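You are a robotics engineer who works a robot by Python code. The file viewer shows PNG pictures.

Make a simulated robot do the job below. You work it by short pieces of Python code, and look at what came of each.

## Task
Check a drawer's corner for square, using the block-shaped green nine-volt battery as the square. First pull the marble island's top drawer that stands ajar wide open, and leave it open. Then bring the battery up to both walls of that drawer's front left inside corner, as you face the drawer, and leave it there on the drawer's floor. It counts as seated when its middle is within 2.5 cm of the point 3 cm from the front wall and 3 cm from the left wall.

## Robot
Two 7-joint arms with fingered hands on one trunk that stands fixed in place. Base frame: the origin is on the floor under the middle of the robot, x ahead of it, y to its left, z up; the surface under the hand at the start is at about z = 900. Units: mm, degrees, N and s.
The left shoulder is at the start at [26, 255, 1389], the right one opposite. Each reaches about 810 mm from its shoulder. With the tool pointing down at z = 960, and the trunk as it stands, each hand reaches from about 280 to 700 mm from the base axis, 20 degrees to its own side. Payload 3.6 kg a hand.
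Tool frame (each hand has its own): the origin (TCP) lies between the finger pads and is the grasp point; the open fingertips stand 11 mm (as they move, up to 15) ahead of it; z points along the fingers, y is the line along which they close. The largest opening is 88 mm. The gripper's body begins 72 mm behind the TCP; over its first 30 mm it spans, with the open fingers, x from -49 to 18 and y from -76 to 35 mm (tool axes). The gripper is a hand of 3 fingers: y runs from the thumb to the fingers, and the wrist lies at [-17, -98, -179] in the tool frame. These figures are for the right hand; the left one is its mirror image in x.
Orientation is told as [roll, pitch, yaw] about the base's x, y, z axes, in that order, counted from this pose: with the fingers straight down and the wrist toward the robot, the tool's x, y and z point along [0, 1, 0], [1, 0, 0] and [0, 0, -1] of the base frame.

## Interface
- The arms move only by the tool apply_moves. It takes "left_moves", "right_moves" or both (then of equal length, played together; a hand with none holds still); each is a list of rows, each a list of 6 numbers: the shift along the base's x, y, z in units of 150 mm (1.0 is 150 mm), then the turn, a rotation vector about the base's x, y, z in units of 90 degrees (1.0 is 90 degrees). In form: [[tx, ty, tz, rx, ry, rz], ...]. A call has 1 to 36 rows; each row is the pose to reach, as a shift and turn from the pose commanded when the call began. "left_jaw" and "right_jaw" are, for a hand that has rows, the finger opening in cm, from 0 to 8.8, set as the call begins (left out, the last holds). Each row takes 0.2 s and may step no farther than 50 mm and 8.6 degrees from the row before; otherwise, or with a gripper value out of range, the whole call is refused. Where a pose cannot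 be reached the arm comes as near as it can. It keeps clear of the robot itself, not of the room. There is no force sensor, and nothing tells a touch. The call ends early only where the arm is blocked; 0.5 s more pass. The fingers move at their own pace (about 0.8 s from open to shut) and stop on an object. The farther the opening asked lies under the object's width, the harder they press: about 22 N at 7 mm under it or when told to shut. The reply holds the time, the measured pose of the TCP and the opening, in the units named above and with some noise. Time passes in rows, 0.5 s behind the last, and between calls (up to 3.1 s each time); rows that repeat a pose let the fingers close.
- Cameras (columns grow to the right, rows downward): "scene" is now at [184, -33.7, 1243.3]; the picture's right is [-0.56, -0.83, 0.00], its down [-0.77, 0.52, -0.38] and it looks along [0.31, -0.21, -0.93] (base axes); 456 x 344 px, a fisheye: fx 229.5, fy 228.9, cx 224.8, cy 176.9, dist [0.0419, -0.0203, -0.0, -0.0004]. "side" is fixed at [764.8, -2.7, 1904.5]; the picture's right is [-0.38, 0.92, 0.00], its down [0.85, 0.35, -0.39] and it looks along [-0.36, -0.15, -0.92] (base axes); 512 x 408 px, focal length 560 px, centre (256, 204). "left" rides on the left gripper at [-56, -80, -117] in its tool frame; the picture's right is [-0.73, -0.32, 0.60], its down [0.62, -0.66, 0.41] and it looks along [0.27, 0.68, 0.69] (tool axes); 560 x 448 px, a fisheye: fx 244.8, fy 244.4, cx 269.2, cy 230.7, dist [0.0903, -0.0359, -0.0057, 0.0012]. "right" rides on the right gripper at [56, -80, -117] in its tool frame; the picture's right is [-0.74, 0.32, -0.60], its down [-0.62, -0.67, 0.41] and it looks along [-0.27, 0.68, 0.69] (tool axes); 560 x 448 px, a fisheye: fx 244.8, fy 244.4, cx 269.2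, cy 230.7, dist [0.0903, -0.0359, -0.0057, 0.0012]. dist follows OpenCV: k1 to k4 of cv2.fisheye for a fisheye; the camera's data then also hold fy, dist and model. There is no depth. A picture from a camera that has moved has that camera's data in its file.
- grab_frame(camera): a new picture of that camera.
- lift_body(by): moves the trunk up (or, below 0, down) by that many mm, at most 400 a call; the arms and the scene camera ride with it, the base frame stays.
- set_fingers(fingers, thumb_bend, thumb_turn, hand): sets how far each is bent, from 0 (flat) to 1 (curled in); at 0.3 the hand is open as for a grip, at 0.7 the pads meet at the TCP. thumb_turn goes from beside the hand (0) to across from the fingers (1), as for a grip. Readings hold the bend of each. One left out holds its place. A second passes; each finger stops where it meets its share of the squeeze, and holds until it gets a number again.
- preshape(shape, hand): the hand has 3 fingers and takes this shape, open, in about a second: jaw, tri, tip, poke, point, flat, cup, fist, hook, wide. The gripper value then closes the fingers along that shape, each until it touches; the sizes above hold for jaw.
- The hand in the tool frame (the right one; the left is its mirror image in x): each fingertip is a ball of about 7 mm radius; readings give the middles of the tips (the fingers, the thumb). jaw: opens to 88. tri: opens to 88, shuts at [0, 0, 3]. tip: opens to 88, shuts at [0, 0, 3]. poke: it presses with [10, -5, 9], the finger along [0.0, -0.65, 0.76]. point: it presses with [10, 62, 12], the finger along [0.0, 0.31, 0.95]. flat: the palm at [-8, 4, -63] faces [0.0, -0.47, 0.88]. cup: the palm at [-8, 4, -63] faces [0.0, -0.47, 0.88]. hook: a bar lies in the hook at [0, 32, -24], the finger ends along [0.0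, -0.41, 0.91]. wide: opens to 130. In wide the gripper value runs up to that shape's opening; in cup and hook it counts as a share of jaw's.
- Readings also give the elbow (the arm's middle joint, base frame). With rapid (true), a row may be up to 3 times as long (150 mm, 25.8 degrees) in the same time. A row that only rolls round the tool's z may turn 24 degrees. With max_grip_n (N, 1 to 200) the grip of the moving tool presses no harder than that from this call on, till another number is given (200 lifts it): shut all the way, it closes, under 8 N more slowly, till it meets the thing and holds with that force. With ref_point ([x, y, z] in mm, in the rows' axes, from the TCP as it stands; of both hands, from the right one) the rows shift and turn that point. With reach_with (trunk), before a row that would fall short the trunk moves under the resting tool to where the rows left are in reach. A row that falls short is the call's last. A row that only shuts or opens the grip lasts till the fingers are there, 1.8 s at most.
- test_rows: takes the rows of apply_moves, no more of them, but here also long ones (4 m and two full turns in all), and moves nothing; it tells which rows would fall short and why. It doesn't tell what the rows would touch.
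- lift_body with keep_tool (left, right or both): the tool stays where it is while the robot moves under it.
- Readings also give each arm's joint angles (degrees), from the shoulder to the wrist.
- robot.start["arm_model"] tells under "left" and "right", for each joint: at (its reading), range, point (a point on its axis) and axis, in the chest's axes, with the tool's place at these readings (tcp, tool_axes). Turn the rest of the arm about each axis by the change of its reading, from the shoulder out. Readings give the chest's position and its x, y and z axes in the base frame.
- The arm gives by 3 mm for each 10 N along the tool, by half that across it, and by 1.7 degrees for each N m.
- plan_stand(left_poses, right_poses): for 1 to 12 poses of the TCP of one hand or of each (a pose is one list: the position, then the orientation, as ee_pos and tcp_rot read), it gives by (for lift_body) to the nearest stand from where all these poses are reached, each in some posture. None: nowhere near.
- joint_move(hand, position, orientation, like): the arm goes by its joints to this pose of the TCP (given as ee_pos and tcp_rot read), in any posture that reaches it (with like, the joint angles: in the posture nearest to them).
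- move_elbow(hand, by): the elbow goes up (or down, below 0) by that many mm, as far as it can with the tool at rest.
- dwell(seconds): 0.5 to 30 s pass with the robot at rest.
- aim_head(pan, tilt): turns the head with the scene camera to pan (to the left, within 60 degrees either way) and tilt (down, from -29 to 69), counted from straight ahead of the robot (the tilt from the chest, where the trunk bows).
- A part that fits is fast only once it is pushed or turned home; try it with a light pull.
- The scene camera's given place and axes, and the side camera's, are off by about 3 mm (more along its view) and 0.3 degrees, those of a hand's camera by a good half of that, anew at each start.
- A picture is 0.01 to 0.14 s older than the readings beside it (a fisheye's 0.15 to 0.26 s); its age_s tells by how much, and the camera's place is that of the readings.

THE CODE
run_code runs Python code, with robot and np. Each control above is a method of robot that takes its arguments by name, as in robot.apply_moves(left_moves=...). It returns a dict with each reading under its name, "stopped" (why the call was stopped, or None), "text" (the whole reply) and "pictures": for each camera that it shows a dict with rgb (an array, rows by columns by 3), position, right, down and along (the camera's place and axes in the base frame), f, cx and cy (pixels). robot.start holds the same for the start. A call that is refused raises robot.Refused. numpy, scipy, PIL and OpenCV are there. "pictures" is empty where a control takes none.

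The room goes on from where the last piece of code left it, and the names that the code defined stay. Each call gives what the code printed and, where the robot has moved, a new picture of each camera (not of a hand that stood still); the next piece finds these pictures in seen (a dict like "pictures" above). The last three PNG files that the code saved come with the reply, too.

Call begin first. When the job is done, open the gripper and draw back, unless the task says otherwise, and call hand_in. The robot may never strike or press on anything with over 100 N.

Request:
begin()

```text
The code runs in /workdir/runs/start0.
time: 0.0
left_ee_pos: [454.9, 24.8, 1185.4]
left_tcp_rot: [0.2, 0.2, 0.2]
left_width: 87.7
left_shape: jaw
left_bend: [0.3, 0.3, 0.97]
left_fingertips: [[-9.8, 51.2, 2.9], [9.7, 51.1, 3.0], [0.0, -51.4, 0.7]]
left_joint angles: [43.0, -1.0, -42.3, 110.2, 2.9, -114.6, 43.5]
left_elbow: [252.2, 227.1, 1172.0]
right_ee_pos: [403.1, -340.5, 1105.3]
right_tcp_rot: [0.0, 0.2, 0.2]
right_width: 87.7
right_shape: jaw
right_bend: [0.3, 0.3, 0.97]
right_fingertips: [[10.1, 50.6, 3.3], [-10.5, 51.0, 2.8], [0.4, -51.4, 0.9]]
right_joint angles: [5.6, 57.3, -10.7, 128.9, 38.0, -77.0, 38.4]
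right_elbow: [68.0, -514.5, 1220.0]
trunk travel left (down, up): [-531.0, 227.0]
chest position: [8.6, -1.2, 1388.7]
chest axes: [[0.9998, 0.0002, -0.0183], [-0.0002, 1.0, 0.0011], [0.0183, -0.0011, 0.9998]]
head pan, tilt: [-34.3, 67.7]
at 0 s; pictures: scene, right, left, side
```

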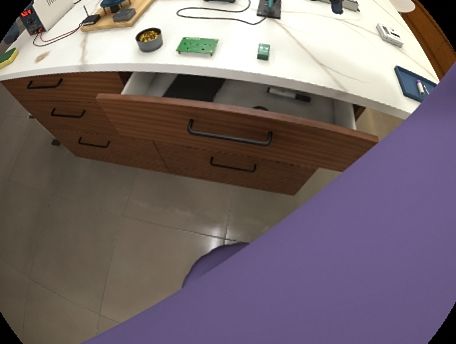

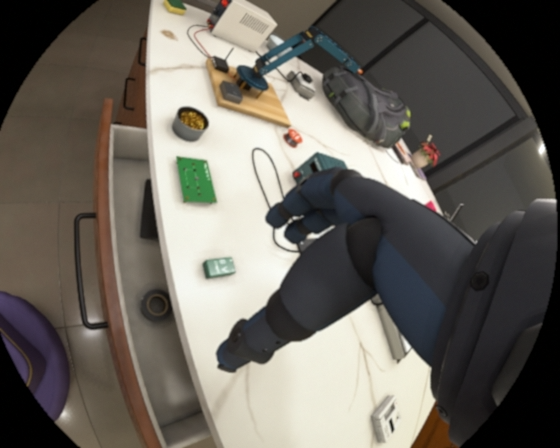

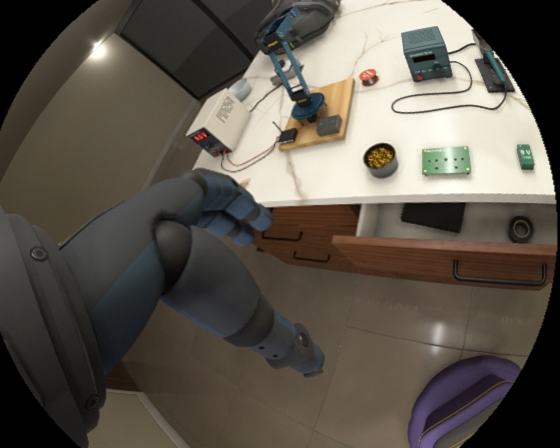

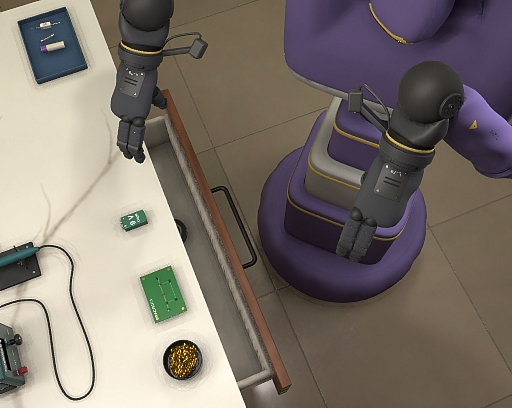

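```python
import cv2, json
from PIL import Image
from scipy.spatial.transform import Rotation as Rot
S=robot.start
print({k:v for k,v in S.items() if k not in('pictures','text')})
for k,p in S['pictures'].items():
    print(k,{a:b for a,b in p.items() if a!='rgb'})
def up(p,name,box=None,s=3):
    im=Image.fromarray(np.asarray(p['rgb']).astype(np.uint8))
    if box: im=im.crop(box)
    im=im.resize((int(im.width*s),int(im.height*s)),Image.BICUBIC); im.save(name)
P0=S['pictures']
up(P0['scene'],'a.png',s=3)
up(P0['side'],'b.png',s=3)
up(P0['right'],'c.png',s=2.5)
```

```text
{'stopped': None, 'time': 0.0, 'left_ee_pos': [454.9, 24.8, 1185.4], 'left_tcp_rot': [0.2, 0.2, 0.2], 'left_width': 87.7, 'left_shape': 'jaw', 'left_bend': [0.3, 0.3, 0.97], 'left_fingertips': [[-9.8, 51.2, 2.9], [9.7, 51.1, 3.0], [0.0, -51.4, 0.7]], 'left_joint angles': [43.0, -1.0, -42.3, 110.2, 2.9, -114.6, 43.5], 'left_elbow': [252.2, 227.1, 1172.0], 'right_ee_pos': [403.1, -340.5, 1105.3], 'right_tcp_rot': [0.0, 0.2, 0.2], 'right_width': 87.7, 'right_shape': 'jaw', 'right_bend': [0.3, 0.3, 0.97], 'right_fingertips': [[10.1, 50.6, 3.3], [-10.5, 51.0, 2.8], [0.4, -51.4, 0.9]], 'right_joint angles': [5.6, 57.3, -10.7, 128.9, 38.0, -77.0, 38.4], 'right_elbow': [68.0, -514.5, 1220.0], 'trunk travel left (down, up)': [-531.0, 227.0], 'chest position': [8.6, -1.2, 1388.7], 'chest axes': [[0.9998, 0.0002, -0.0183], [-0.0002, 1.0, 0.0011], [0.0183, -0.0011, 0.9998]], 'head pan, tilt': [-34.3, 67.7], 'arm_model': {'left': {'at': [43.02, -0.98, -42.27, 110.19, 2.91, -114.59, 43.45], 'range': [[-66.0, 170.0], [-23.0, 147.0], [-147.0, 147.0], [2.0, 144.0], [-164.0, 164.0], [-115.0, 115.0], [-172.0, 172.0]], 'point': [[17.0, 188.2, 0.6], [17.0, 256.2, 0.5], [81.0, 254.5, -67.8], [245.8, 231.0, -212.1], [294.2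, 166.2, -159.1], [345.7, 43.9, -15.1], [379.7, 43.9, -58.4]], 'axis': [[0.0, -1.0, 0.0011], [0.7297, 0.0008, 0.6838], [-0.6837, 0.018, 0.7296], [-0.4995, -0.7404, -0.4499], [-0.2634, 0.6245, -0.7353], [-0.5408, -0.7268, -0.4235], [-0.6167, 0.0002, 0.7872]], 'slides': [False, False, False, False, False, False, False], 'tcp': [446.9, 27.1, -192.2], 'tool_axes': [[-0.0008, 1.0, -0.0009], [0.9998, 0.0008, 0.0188], [0.0188, -0.0009, -0.9998]]}, 'right': {'at': [5.65, 57.33, -10.67, 128.87, 38.01, -76.96, 38.4], 'range': [[-66.0, 170.0], [-23.0, 147.0], [-147.0, 147.0], [2.0, 144.0], [-164.0, 164.0], [-115.0, 115.0], [-172.0, 172.0]], 'point': [[17.0, -185.0, 1.0], [17.0, -253.0, 1.1], [22.1, -331.9, -49.1], [62.9, -513.0, -167.8], [150.4, -474.4, -154.1], [295.2, -355.6, -96.8], [329.2, -355.6, -140.1]], 'axis': [[0.0, -1.0, 0.0011], [-0.9949, -0.0001, -0.1006], [0.0543, -0.8424, -0.5361], [0.1011, -0.5295, 0.8423], [0.7393, 0.6065, 0.2925], [0.4896, -0.7825, 0.3848], [0.6172, -0.0008, -0.7868]], 'slides': [False, False, False, False, False, False, False], 'tcp': [396.5, -339.1, -273.8], 'tool_axes': [[-0.0011, 1.0, -0.0018], [0.9998, 0.0011, 0.0194], [0.0194, -0.0018, -0.9998]]}}}
scene {'position': array([ 184. ,  -33.7, 1243.3]), 'right': array([-5.634e-01, -8.262e-01,  3.000e-04]), 'down': array([-0.7651,  0.5216, -0.3776]), 'along': array([ 0.3118, -0.213 , -0.926 ]), 'f': 229.5, 'cx': 224.8, 'cy': 176.9, 'fy': 228.9, 'dist': array([ 0.0419, -0.0203, -0.    , -0.0004]), 'model': 'fisheye', 'age_s': 0.203}
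right {'position': array([ 322.4, -285. , 1222.5]), 'right': array([ 0.3192, -0.7347,  0.5987]), 'down': array([-0.6642, -0.624 , -0.4116]), 'along': array([ 0.676 , -0.2662, -0.6872]), 'f': 244.8, 'cx': 269.2, 'cy': 230.7, 'fy': 244.4, 'dist': array([ 0.0903, -0.0359, -0.0057,  0.0012]), 'model': 'fisheye', 'age_s': 0.201}
left {'position': array([ 374.7,  -32.2, 1304.3]), 'right': array([-0.3193, -0.7337, -0.5997]), 'down': array([-0.6672,  0.6235, -0.4075]), 'along': array([ 0.6729,  0.2701, -0.6887]), 'f': 244.8, 'cx': 269.2, 'cy': 230.7, 'fy': 244.4, 'dist': array([ 0.0903, -0.0359, -0.0057,  0.0012]), 'model': 'fisheye', 'age_s': 0.183}
side {'position': array([ 764.8,   -2.7, 1904.5]), 'right': array([-0.3814,  0.9244,  0.    ]), 'down': array([ 0.8525,  0.3517, -0.3868]), 'along': array([-0.3576, -0.1475, -0.9221]), 'f': 560.5, 'cx': 256.0, 'cy': 204.0, 'age_s': 0.126}
at 0 s; pictures: a.png, b.png, c.png
```

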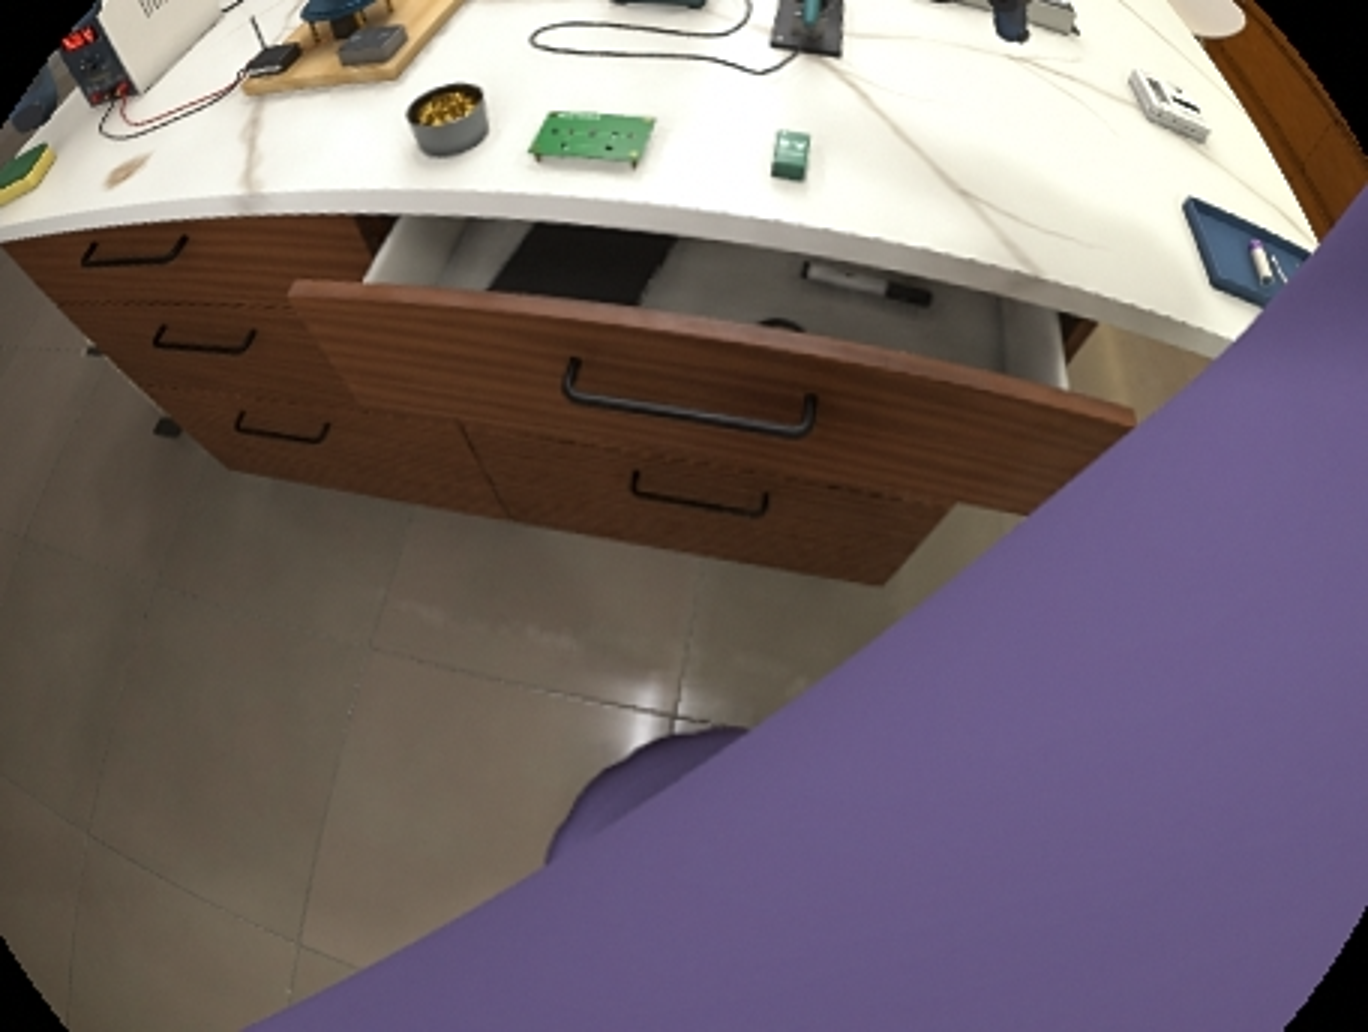

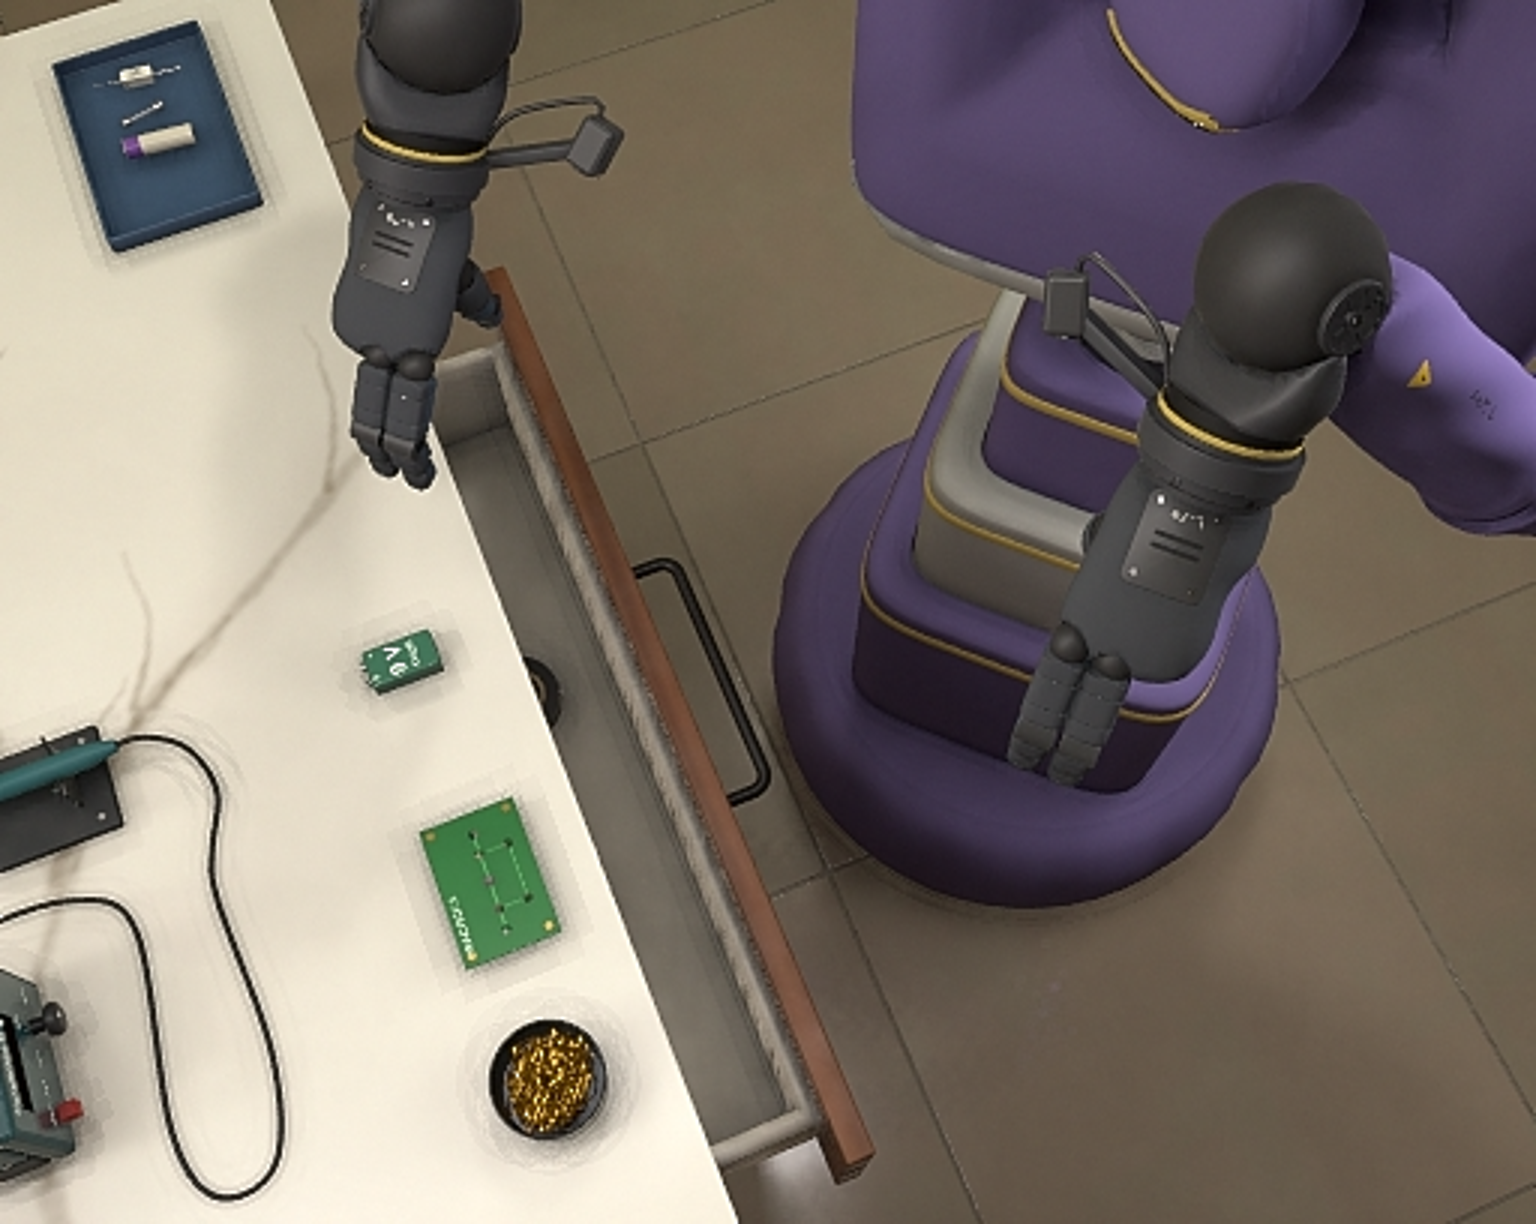

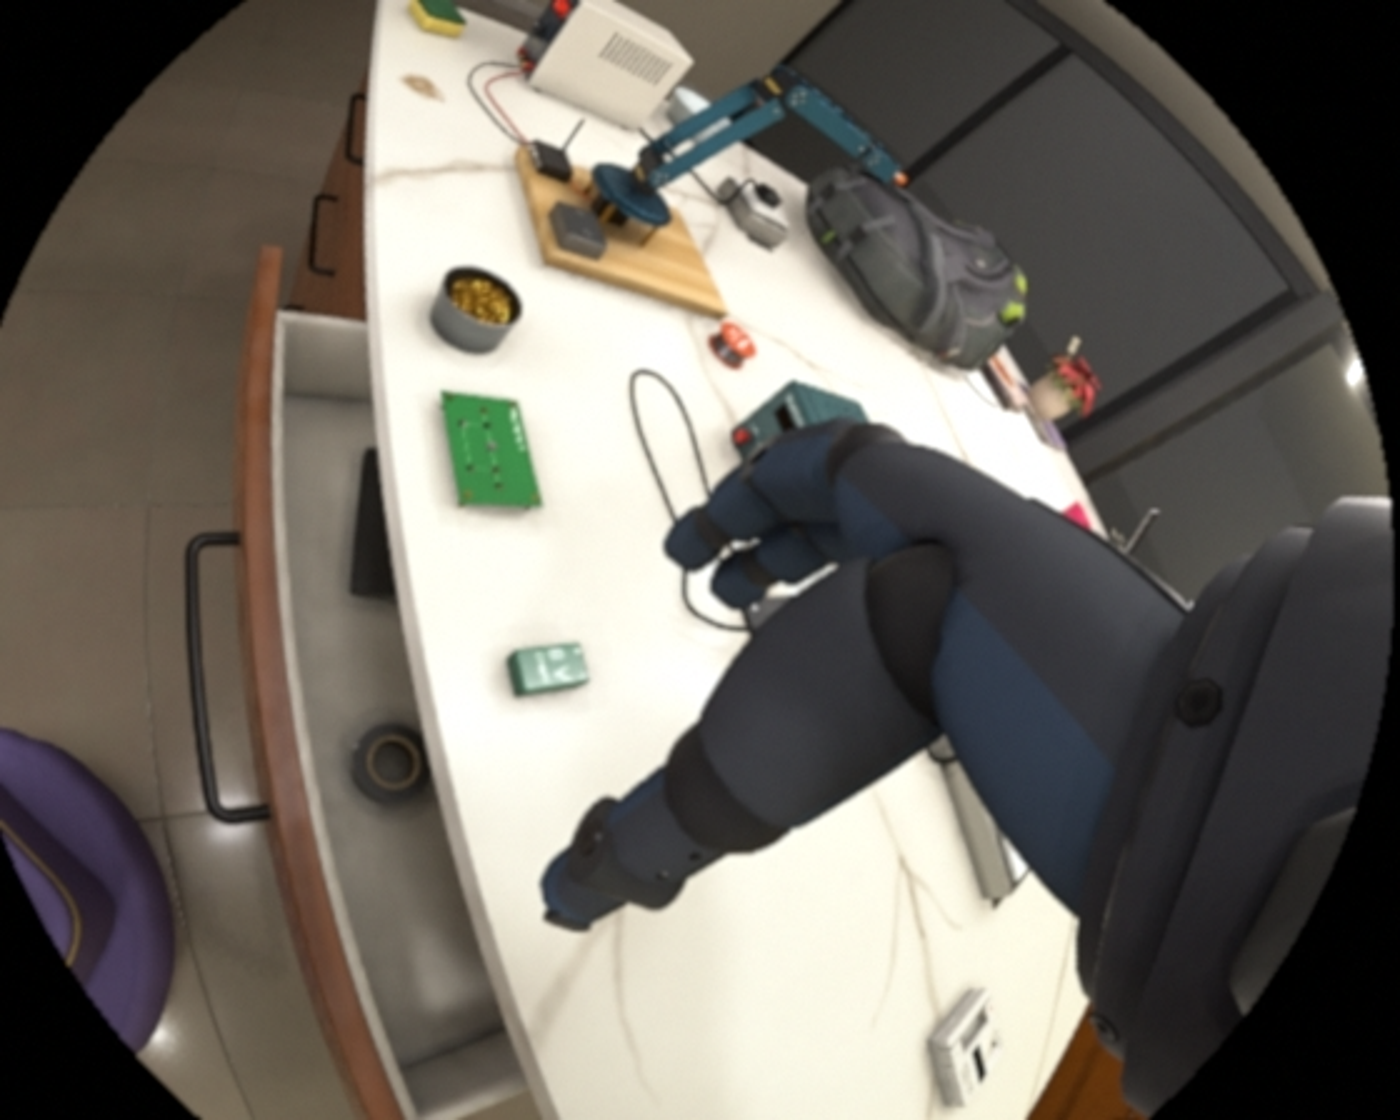

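```python
np.set_printoptions(precision=1,suppress=True,linewidth=150)
def ray(p,u,v):
    x=(u-p['cx'])/p['f']; y=(v-p['cy'])/p.get('fy',p['f'])
    if p.get('model')=='fisheye':
        k=p['dist']; td=np.hypot(x,y); t=td
        for _ in range(30):
            f=t*(1+k[0]*t**2+k[1]*t**4+k[2]*t**6+k[3]*t**8)-td
            df=1+3*k[0]*t**2+5*k[1]*t**4+7*k[2]*t**6+9*k[3]*t**8
            t-=f/df
        s=np.sin(t)/max(td,1e-9); d=np.array([x*s,y*s,np.cos(t)])
    else: d=np.array([x,y,1.])
    d=d[0]*np.array(p['right'])+d[1]*np.array(p['down'])+d[2]*np.array(p['along'])
    return np.array(p['position'],float),d/np.linalg.norm(d)
def proj(p,X):
    q=np.array(X,float)-p['position']; c=np.array([q@p['right'],q@p['down'],q@p['along']])
    if p.get('model')=='fisheye':
        k=p['dist']; r=np.hypot(c[0],c[1]); t=np.arctan2(r,c[2]); td=t*(1+k[0]*t**2+k[1]*t**4+k[2]*t**6+k[3]*t**8)
        x,y=c[0]/max(r,1e-9)*td,c[1]/max(r,1e-9)*td
    else: x,y=c[0]/c[2],c[1]/c[2]
    return np.array([p['cx']+p['f']*x,p['cy']+p.get('fy',p['f'])*y])
def tri(*obs):
    A=np.zeros((3,3));b=np.zeros(3);R=[]
    for p,u,v in obs:
        o,d=ray(p,u,v);M=np.eye(3)-np.outer(d,d);A+=M;b+=M@o;R.append((o,M))
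    X=np.linalg.solve(A,b)
    return X,np.array([np.linalg.norm(M@(X-o)) for o,M in R])
def onz(p,u,v,z):
    o,d=ray(p,u,v);return o+d*(z-o[2])/d[2]
def px(u,v,s,box=(0,0)): return (u+.5)/s-.5+box[0],(v+.5)/s-.5+box[1]
sc,si,ri,le=P0['scene'],P0['side'],P0['right'],P0['left']
def o(p,u,v,s,box=(0,0)): return (p,*px(u,v,s,box))
print('batt',tri(o(sc,791,149,3),o(si,400,659,3),o(ri,551,665,2.5)))
print('handle L corner',tri(o(sc,571,394,3),o(si,762,785,3),o(ri,195,545,2.5)))
print('handle R corner',tri(o(sc,805,431,3),o(si,672,566,3),o(ri,218,812,2.5)))
print('handle L root',tri(o(sc,574,361,3),o(ri,240,538,2.5)))
print('handle R root',tri(o(sc,812,397,3),o(ri,268,811,2.5)))
print('front top L outer',tri(o(sc,289,295,3),o(si,873,1157,3),o(ri,261,248,2.5)))
print('front top L inner',tri(o(sc,296,282,3),o(si,842,1165,3),o(ri,282,248,2.5)))
print('front top R',tri(o(sc,1137,424,3),o(si,503,267,3)))
print('inner corner top L',tri(o(si,803,1108,3),o(ri,285,320,2.5)))
print('inner corner floor L',tri(o(si,775,1110,3),o(ri,284,396,2.5)))
print('inner corner floor R',tri(o(si,508,425,3),o(ri,400,1067,2.5)))
print('inner corner top R',tri(o(si,495,357,3),o(ri,416,1112,2.5)))
print('pcb',tri(o(sc,551,112,3),o(si,467,968,3),o(ri,517,400,2.5)))
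for u,v in [(270,0),(440,460),(560,730),(737,1220)]: print(onz(*o(si,u,v,3),900))
up(le,'a.png',box=(300,100,560,330),s=5)
```

```text
batt (array([ 501.5, -358.5,  921. ]), array([2.1, 3.4, 1.5]))
handle L corner (array([ 461.4, -131.5,  818.2]), array([1.8, 1.5, 0.5]))
handle R corner (array([ 339. , -252.5,  821.5]), array([1.1, 1.3, 1.8]))
handle L root (array([ 488.8, -148.4,  814.3]), array([1.1, 1.1]))
handle R root (array([ 359.5, -276.3,  818.4]), array([0., 0.]))
front top L outer (array([659.6,  21.4, 864.7]), array([1.8, 1. , 2.1]))
front top L inner (array([670.9,   9. , 866.2]), array([3.3, 3.7, 0.6]))
front top R (array([ 187.4, -449.9,  872.6]), array([1.6, 1.6]))
inner corner top L (array([646.8, -30.2, 827.5]), array([1.4, 1.4]))
inner corner floor L (array([645.9, -48.8, 745.2]), array([1.3, 1.3]))
inner corner floor R (array([ 258.5, -431. ,  774.4]), array([3.4, 3.4]))
inner corner top R (array([ 249.8, -427.2,  858.8]), array([1.4, 1.4]))
pcb (array([ 657.7, -235.8,  917. ]), array([1.8, 2.3, 0.6]))
[  50.8 -710.1  900. ]
[ 356.5 -410.8  900. ]
[ 499.3 -254.5  900. ]
[724.5 -38.8 900. ]
at 0 s; pictures: a.png
```

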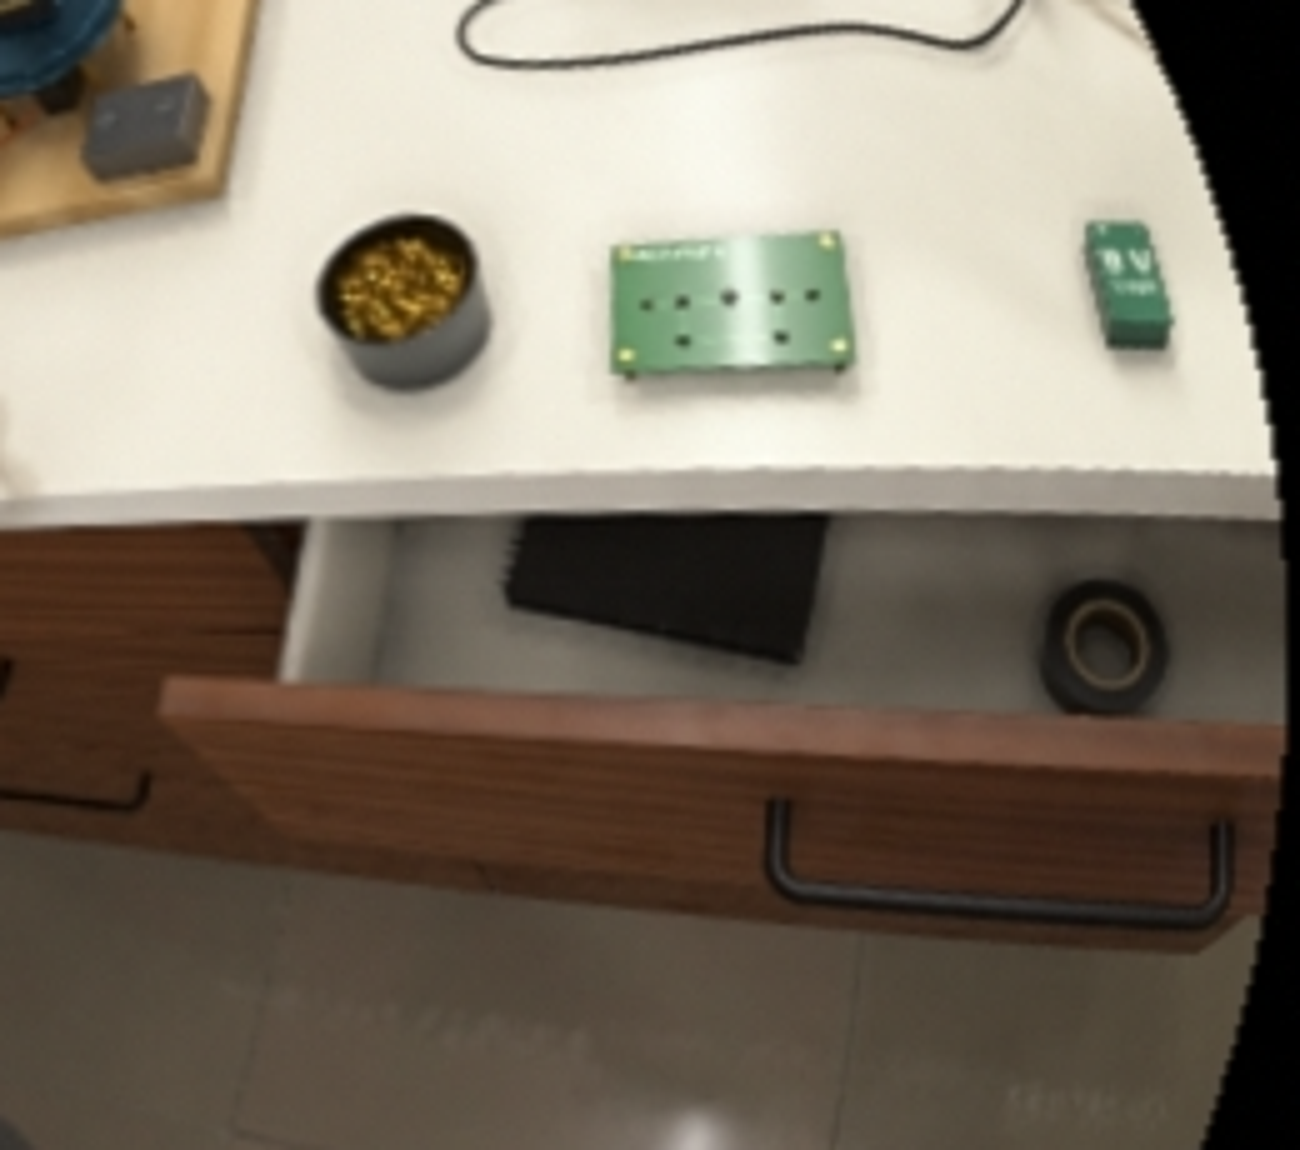

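```python
A=np.array([1,1,0])/2**.5; N=np.array([1,-1,0])/2**.5; Z=np.array([0,0,1.])
def W(a,n,z): return a*A+n*N+z*Z
def I(X): X=np.array(X,float); return np.array([X@A,X@N,X[2]])
R0=np.array([[0,1,0],[1,0,0],[0,0,-1.]]).T
def rpy2R(r): return Rot.from_euler('xyz',r,degrees=True).as_matrix()@R0
def R2rpy(R): return Rot.from_matrix(R@R0.T).as_euler('xyz',degrees=True)
def RV(ax,deg): return Rot.from_rotvec(np.array(ax,float)*np.radians(deg)).as_matrix()
last=dict(S)
cmd={h:(np.array(S[h+'_ee_pos']),rpy2R(S[h+'_tcp_rot'])) for h in('left','right')}
def sync(h,r=None):
    r=r or last; cmd[h]=(np.array(r[h+'_ee_pos']),rpy2R(r[h+'_tcp_rot']))
def mkrows(h,wps,step=30,rstep=6):
    p0,Rr0=cmd[h]; p,R=p0,Rr0; rows=[]
    for q,Q in wps:
        q=np.array(q,float); Q=R if Q is None else Q
        rv=Rot.from_matrix(Q@R.T).as_rotvec()
        n=max(1,int(np.ceil(max(np.linalg.norm(q-p)/step,np.degrees(np.linalg.norm(rv))/rstep)-1e-6)))
        for i in range(1,n+1):
            t=i/n; pp=p+(q-p)*t; RR=Rot.from_rotvec(rv*t).as_matrix()@R
            rows.append(list((pp-p0)/150)+list(Rot.from_matrix(RR@Rr0.T).as_rotvec()/(np.pi/2)))
        p,R=q,Q
    return [[float(x) for x in r] for r in rows],(p,R)
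def rep(h,r):
    p=np.array(r[h+'_ee_pos']);R=rpy2R(r[h+'_tcp_rot'])
    print(h,'pos',p,'anz',I(p),'rpy',r[h+'_tcp_rot'],'w',r[h+'_width'],'err(anz)',I(p-cmd[h][0]),'rerr',np.degrees(Rot.from_matrix(R@cmd[h][1].T).as_rotvec()),'J',r[h+'_joint angles'],'elb',r[h+'_elbow'],'stopped',r['stopped'])
def go(h,wps,jaw=None,step=30,rstep=6,hold=0,**kw):
    global last
    rows,end=mkrows(h,wps,step,rstep); rows+= [rows[-1]]*hold
    a={h+'_moves':rows}
    if jaw is not None: a[h+'_jaw']=jaw
    r=robot.apply_moves(**a,**kw); last=r; cmd[h]=end; rep(h,r)
    if r['stopped']: print(r['text'])
    return r
def test(h,wps,step=50,rstep=8.5):
    rows,end=mkrows(h,wps,step,rstep)
    r=robot.test_rows(**{h+'_moves':rows}); print(len(rows),'rows:',r['text']); return r
Rh=rpy2R([0,-10,-45])
print(Rh)
test('left',[(W(200,416,950),Rh),(W(200,416,818),Rh),(W(200,150,818),Rh)])
test('right',[(W(100,416,950),Rh),(W(100,416,818),Rh),(W(100,150,818),Rh)])
test('left',[(W(380,460,950),Rh),(W(380,460,845),Rh),(W(380,150,845),Rh)])
for h,a in(('left',200),('right',100),('right',200)):
  for nmin in (300,250,200):
    r=robot.plan_stand(**{h+'_poses':[list(map(float,W(a,n,818)))+[0,-10,-45] for n in (416,350,nmin)]}); print(h,a,nmin,r['text'])
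```

```text
[[ 0.7  0.7  0.1]
 [ 0.7 -0.7 -0.1]
 [-0.   0.2 -1. ]]
15 rows: left hand would fall short: row 9 (row 9: the arm would meet the robot's body; short by 32.0 mm and 0.0 degrees; another posture of the arm reaches the last pose; with reach_with the robot looks for a place from which the rows are in reach)
left fingertips at the last pose, as now bent (base frame): [[275.0, -7.0, 826.0], [289.0, 7.0, 826.0], [211.0, 72.0, 810.0]]
15 rows: right hand would fall short: row 15 (row 15: the arm would meet the robot's body; short by 22.0 mm and 0.0 degrees; no clear posture reaches the last pose from here; it does with the tool turned by [11.0, 11.0, 0.0] degrees about the base axes; with reach_with the robot looks for a place from which the rows are in reach)
right fingertips at the last pose, as now bent (base frame): [[218.0, -64.0, 825.0], [204.0, -78.0, 825.0], [140.0, 0.0, 809.0]]
16 rows: left hand would fall short: row 7, 8, 9, 10 (row 7: the arm is stretched; short by 28.0 mm and 0.0 degrees; another posture of the arm reaches the last pose; with reach_with the robot looks for a place from which the rows are in reach)
left fingertips at the last pose, as now bent (base frame): [[402.0, 120.0, 853.0], [417.0, 134.0, 853.0], [339.0, 199.0, 837.0]]
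left 200 300 by: -200.0
left 200 250 by: -200.0
left 200 200 by: -100.0
right 100 300 by: 0.0
right 100 250 by: 0.0
right 100 200 by: None
right 200 300 by: -100.0
right 200 250 by: None
right 200 200 by: None
at 0 s; pictures: scene, side
```

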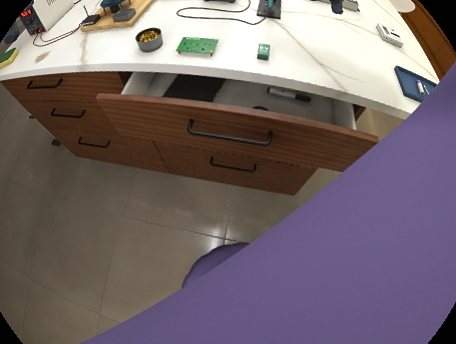

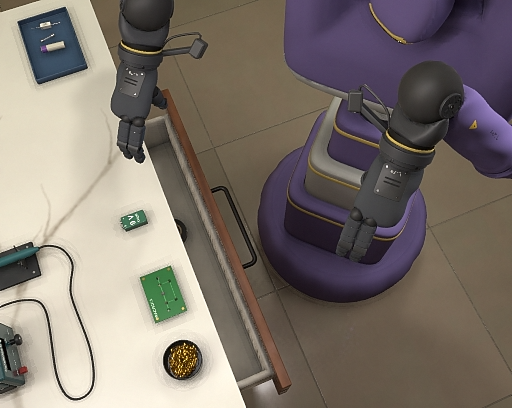

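```python
r=go('right',[(W(110,410,960),Rh)],jaw=3.0)
print(r['right_fingertips'],r['right_bend'])
for rp in ([0,-20,-90],[0,-30,-100],[0,-30,-80]):
    test('left',[(W(400,390,1000),rpy2R(rp))])
```

```text
right pos [ 367.2 -212.4  960.3] anz [109.5 409.8 960.3] rpy [-0.2, -9.8, -45.2] w 30.3 err(anz) [-0.5 -0.2  0.3] rerr [ 0.   0.3 -0.2] J [1.9, 17.4, -40.3, 113.8, -33.5, -98.5, 80.4] elb [55.2, -332.2, 1088.9] stopped None
[[10.5, 22.2, 2.3], [-9.8, 22.1, 3.6], [0.4, -23.0, 3.1]] [0.57, 0.57, 1.0]
11 rows: left hand would fall short: row 11 (row 11: the arm is stretched; short by 5.0 mm and 2.0 degrees; the last pose is in reach with the trunk moved by -150.0 mm; with reach_with the robot looks for a place from which the rows are in reach)
left fingertips at the last pose, as now bent (base frame): [[547.0, -41.0, 1017.0], [567.0, -41.0, 1017.0], [558.0, 55.0, 984.0]]
13 rows: left hand would fall short: row 12, 13 (row 12: the arm is stretched; short by 7.0 mm and 3.0 degrees; the last pose is in reach with the trunk moved by -200.0 mm; with reach_with the robot looks for a place from which the rows are in reach)
left fingertips at the last pose, as now bent (base frame): [[540.0, -35.0, 1025.0], [559.0, -39.0, 1025.0], [565.0, 51.0, 976.0]]
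10 rows: every row is in reach
left fingertips at the last pose, as now bent (base frame): [[556.0, -39.0, 1025.0], [575.0, -35.0, 1025.0], [550.0, 51.0, 976.0]]
at 3 s; pictures: scene, right, side
```

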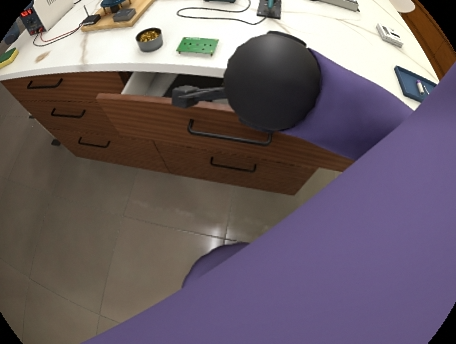

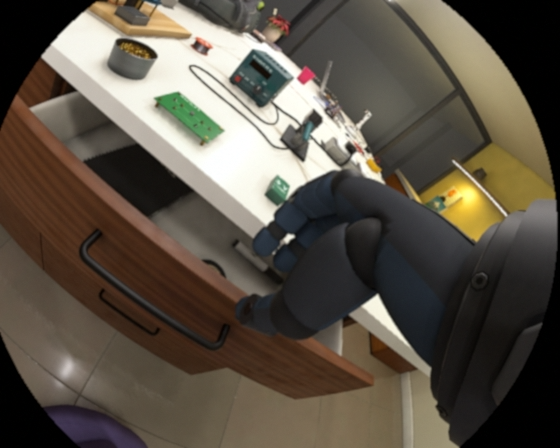

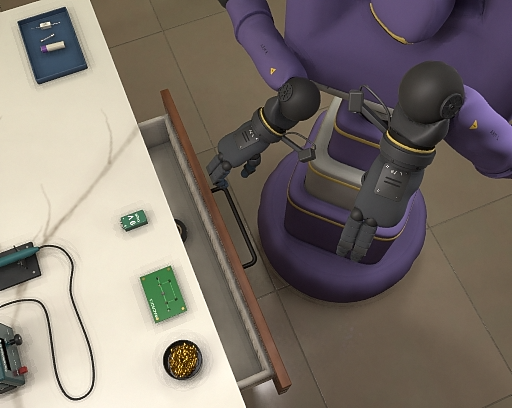

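```python
r=go('left',[(W(400,390,1000),rpy2R([0,-30,-80]))],step=40,rstep=7)
def grab(c): return robot.grab_frame(camera=c)['pictures'][c]
robot.dwell(seconds=0.5)
L1=grab('left');R1=grab('right')
up(L1,'a.png',s=2.5); up(R1,'b.png',box=(40,180,400,420),s=4)
print(I(L1['position']),I(R1['position']))
```

```text
left pos [ 559.     7.5 1000. ] anz [ 400.6  390.  1000. ] rpy [-0.3, -30.4, -80.3] w 87.7 err(anz) [ 0.6 -0.   0. ] rerr [-0.4  0.2 -0.5] J [51.5, 3.2, -43.0, 30.9, 107.5, -59.0, -94.8] elb [281.0, 250.8, 1208.3] stopped None
[ 428.8  253.  1062.8] [ 165.   310.5 1063.7]
at 6 s; pictures: scene, left, side, a.png, b.png
```

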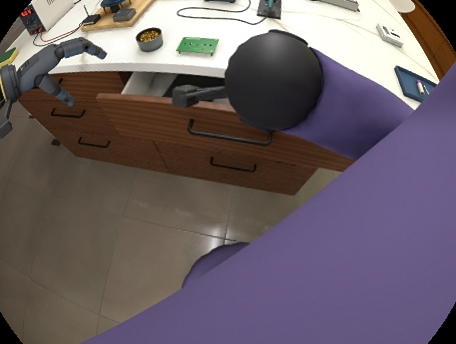

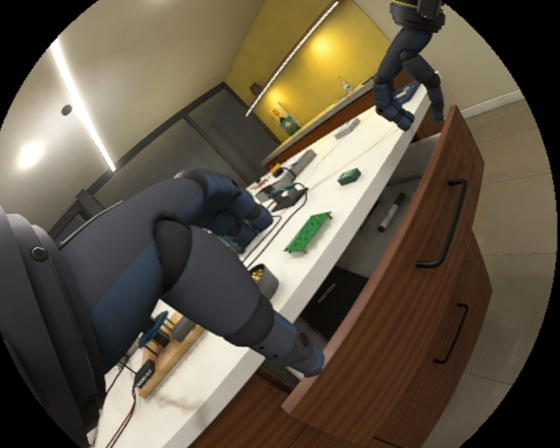

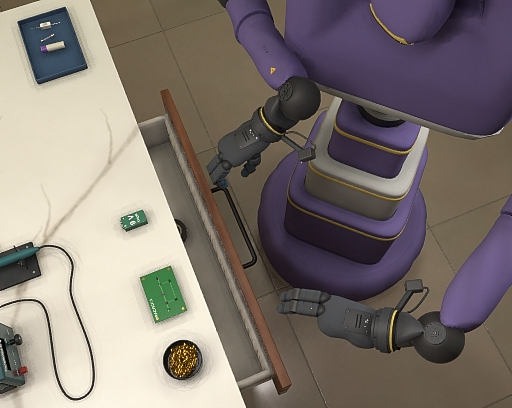

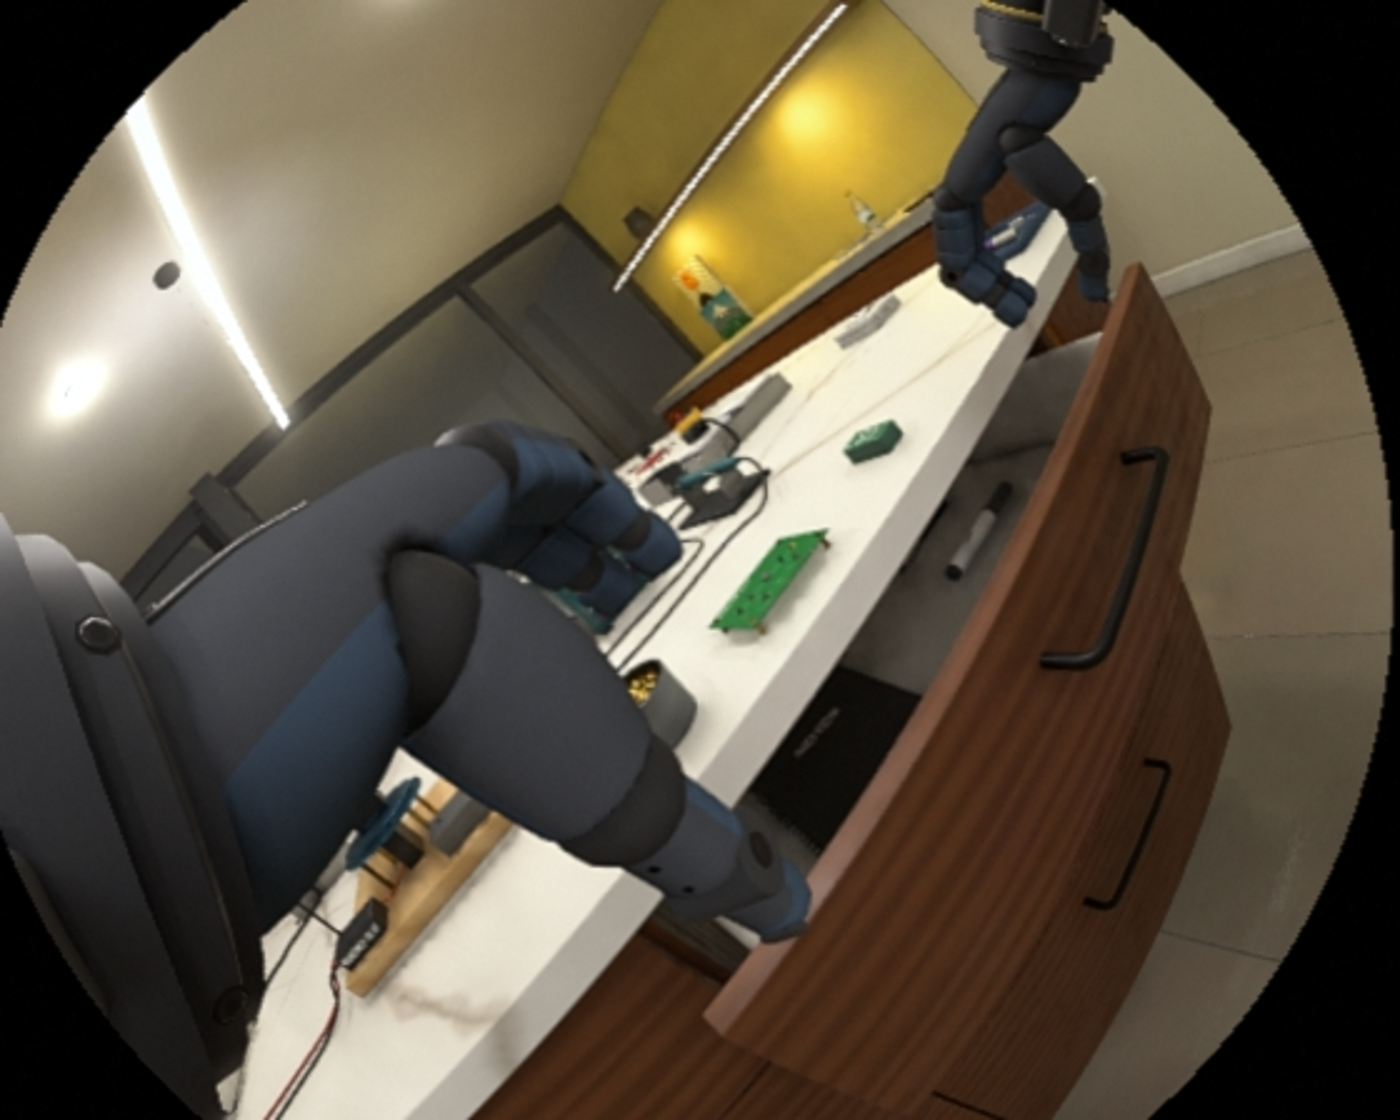

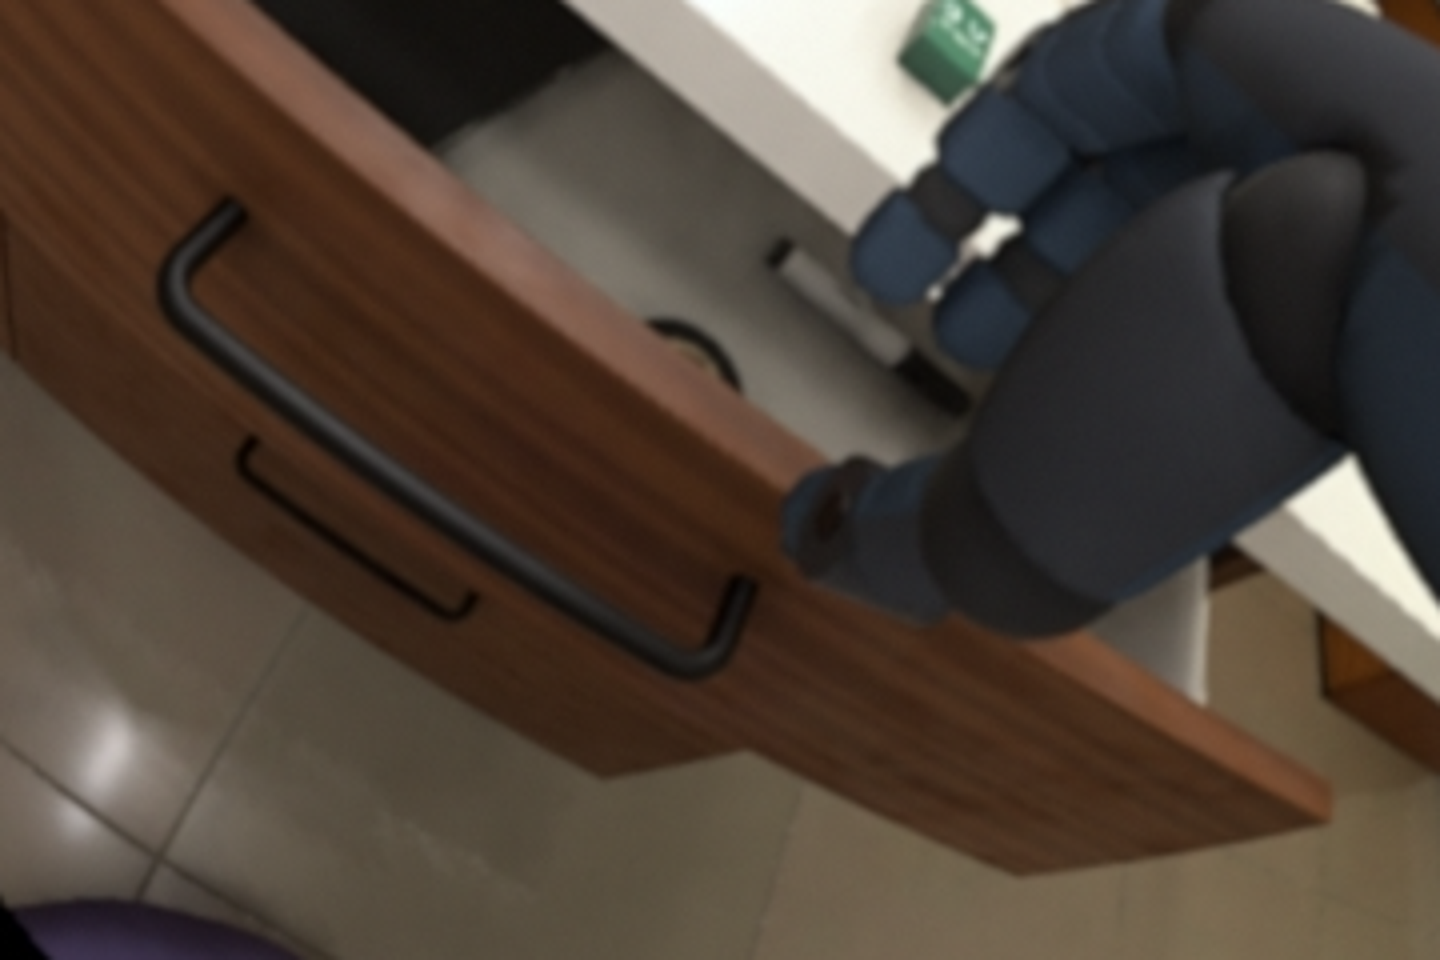

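```python
def pose(h,r=None):
    r=r or last; return np.array(r[h+'_ee_pos']),rpy2R(r[h+'_tcp_rot'])
def onplane(p,u,v,X0,nn):
    o_,d=ray(p,u,v); return o_+d*((X0-o_)@nn)/(d@nn)
def tI(*obs):
    X,e=tri(*obs); return I(X),e
print('L root',tI(o(L1,1043,660,2.5),o(R1,238,205,4,(40,180)),o(sc,574,361,3)))
print('R root',tI(o(L1,1124,458,2.5),o(R1,745,580,4,(40,180)),o(sc,812,397,3)))
print('L corner',tI(o(L1,1097,657,2.5),o(R1,175,295,4,(40,180)),o(sc,571,394,3),o(si,762,785,3)))
print('R corner',tI(o(L1,1161,456,2.5),o(R1,700,663,4,(40,180)),o(sc,805,431,3),o(si,672,566,3)))
print('front top R outer',tI(o(L1,1141,262,2.5),o(R1,1332,820,4,(40,180)),o(si,503,267,3)))
print('front top L outer',tI(o(L1,727,1036,2.5),o(sc,289,295,3),o(si,873,1157,3)))
print('front top L inner',tI(o(L1,704,1016,2.5),o(sc,296,282,3),o(si,842,1165,3)))
print('front bottom R outer',tI(o(L1,1211,408,2.5),o(R1,1020,877,4,(40,180))))
# rectified profile of the right hand in its tool plane x=10
p,R=pose('right')
def rectify(pic,X0,ex,ey,xr,yr,s=4):
    xs=np.arange(xr[0],xr[1],1/s); ys=np.arange(yr[0],yr[1],1/s)
    XX,YY=np.meshgrid(xs,ys); Pw=X0+XX[...,None]*ex+YY[...,None]*ey
    q=Pw-pic['position']; c=np.stack([q@pic['right'],q@pic['down'],q@pic['along']],-1)
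    if pic.get('model')=='fisheye':
        k=pic['dist']; r=np.hypot(c[...,0],c[...,1]); t=np.arctan2(r,c[...,2]); td=t*(1+k[0]*t**2+k[1]*t**4+k[2]*t**6+k[3]*t**8)
        x,y=c[...,0]/r*td,c[...,1]/r*td
    else: x,y=c[...,0]/c[...,2],c[...,1]/c[...,2]
    u=pic['cx']+pic['f']*x; v=pic['cy']+pic.get('fy',pic['f'])*y
    return cv2.remap(np.asarray(pic['rgb']).astype(np.uint8),u.astype(np.float32),v.astype(np.float32),cv2.INTER_CUBIC)
def grid(im,xr,yr,s,g=20,gain=1.0,sx=1,sy=1):
    im=(255*(im/255.)**(1/gain)).astype(np.uint8); ov=im.copy()
    for x in range(int(np.ceil(xr[0]/g))*g,int(xr[1]),g):
        u=int((x-xr[0])*s); cv2.line(ov,(u,0),(u,im.shape[0]),(255,255,0),1)
    for y in range(int(np.ceil(yr[0]/g))*g,int(yr[1]),g):
        v=int((y-yr[0])*s); cv2.line(ov,(0,v),(im.shape[1],v),(255,255,0),1)
    im=cv2.addWeighted(im,.7,ov,.3,0)
    for x in range(int(np.ceil(xr[0]/g))*g,int(xr[1]),g): cv2.putText(im,str(sx*x),(int((x-xr[0])*s)+2,12),0,.45,(255,0,0),1)
    for y in range(int(np.ceil(yr[0]/g))*g,int(yr[1]),g): cv2.putText(im,str(sy*y),(2,int((y-yr[0])*s)-2),0,.45,(255,0,0),1)
    return im
xr,yr=(-120,80),(-150,30)
Image.fromarray(grid(rectify(L1,p+10*R[:,0],R[:,1],R[:,2],xr,yr,5),xr,yr,5,gain=1.6)).save('a.png')
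```

```text
L root (array([238.9, 450.9, 816.3]), array([0.4, 2.6, 2.5]))
R root (array([ 57.9, 451.3, 815.6]), array([1.4, 1.4, 0.6]))
L corner (array([233. , 419.8, 815.2]), array([1.6, 1.8, 2.7, 1.8]))
R corner (array([ 60.5, 420. , 815.6]), array([3.1, 1.9, 0.7, 4.1]))
front top R outer (array([-191.5,  453.2,  862.9]), array([2.2, 3. , 4.2]))
front top L outer (array([482.5, 451.5, 864.4]), array([1.7, 1.4, 1.3]))
front top L inner (array([482.2, 468.4, 865. ]), array([2.1, 2.6, 4.6]))
front bottom R outer (array([-200. ,  458.5,  681.7]), array([0.4, 0.4]))
at 6 s; pictures: a.png
```

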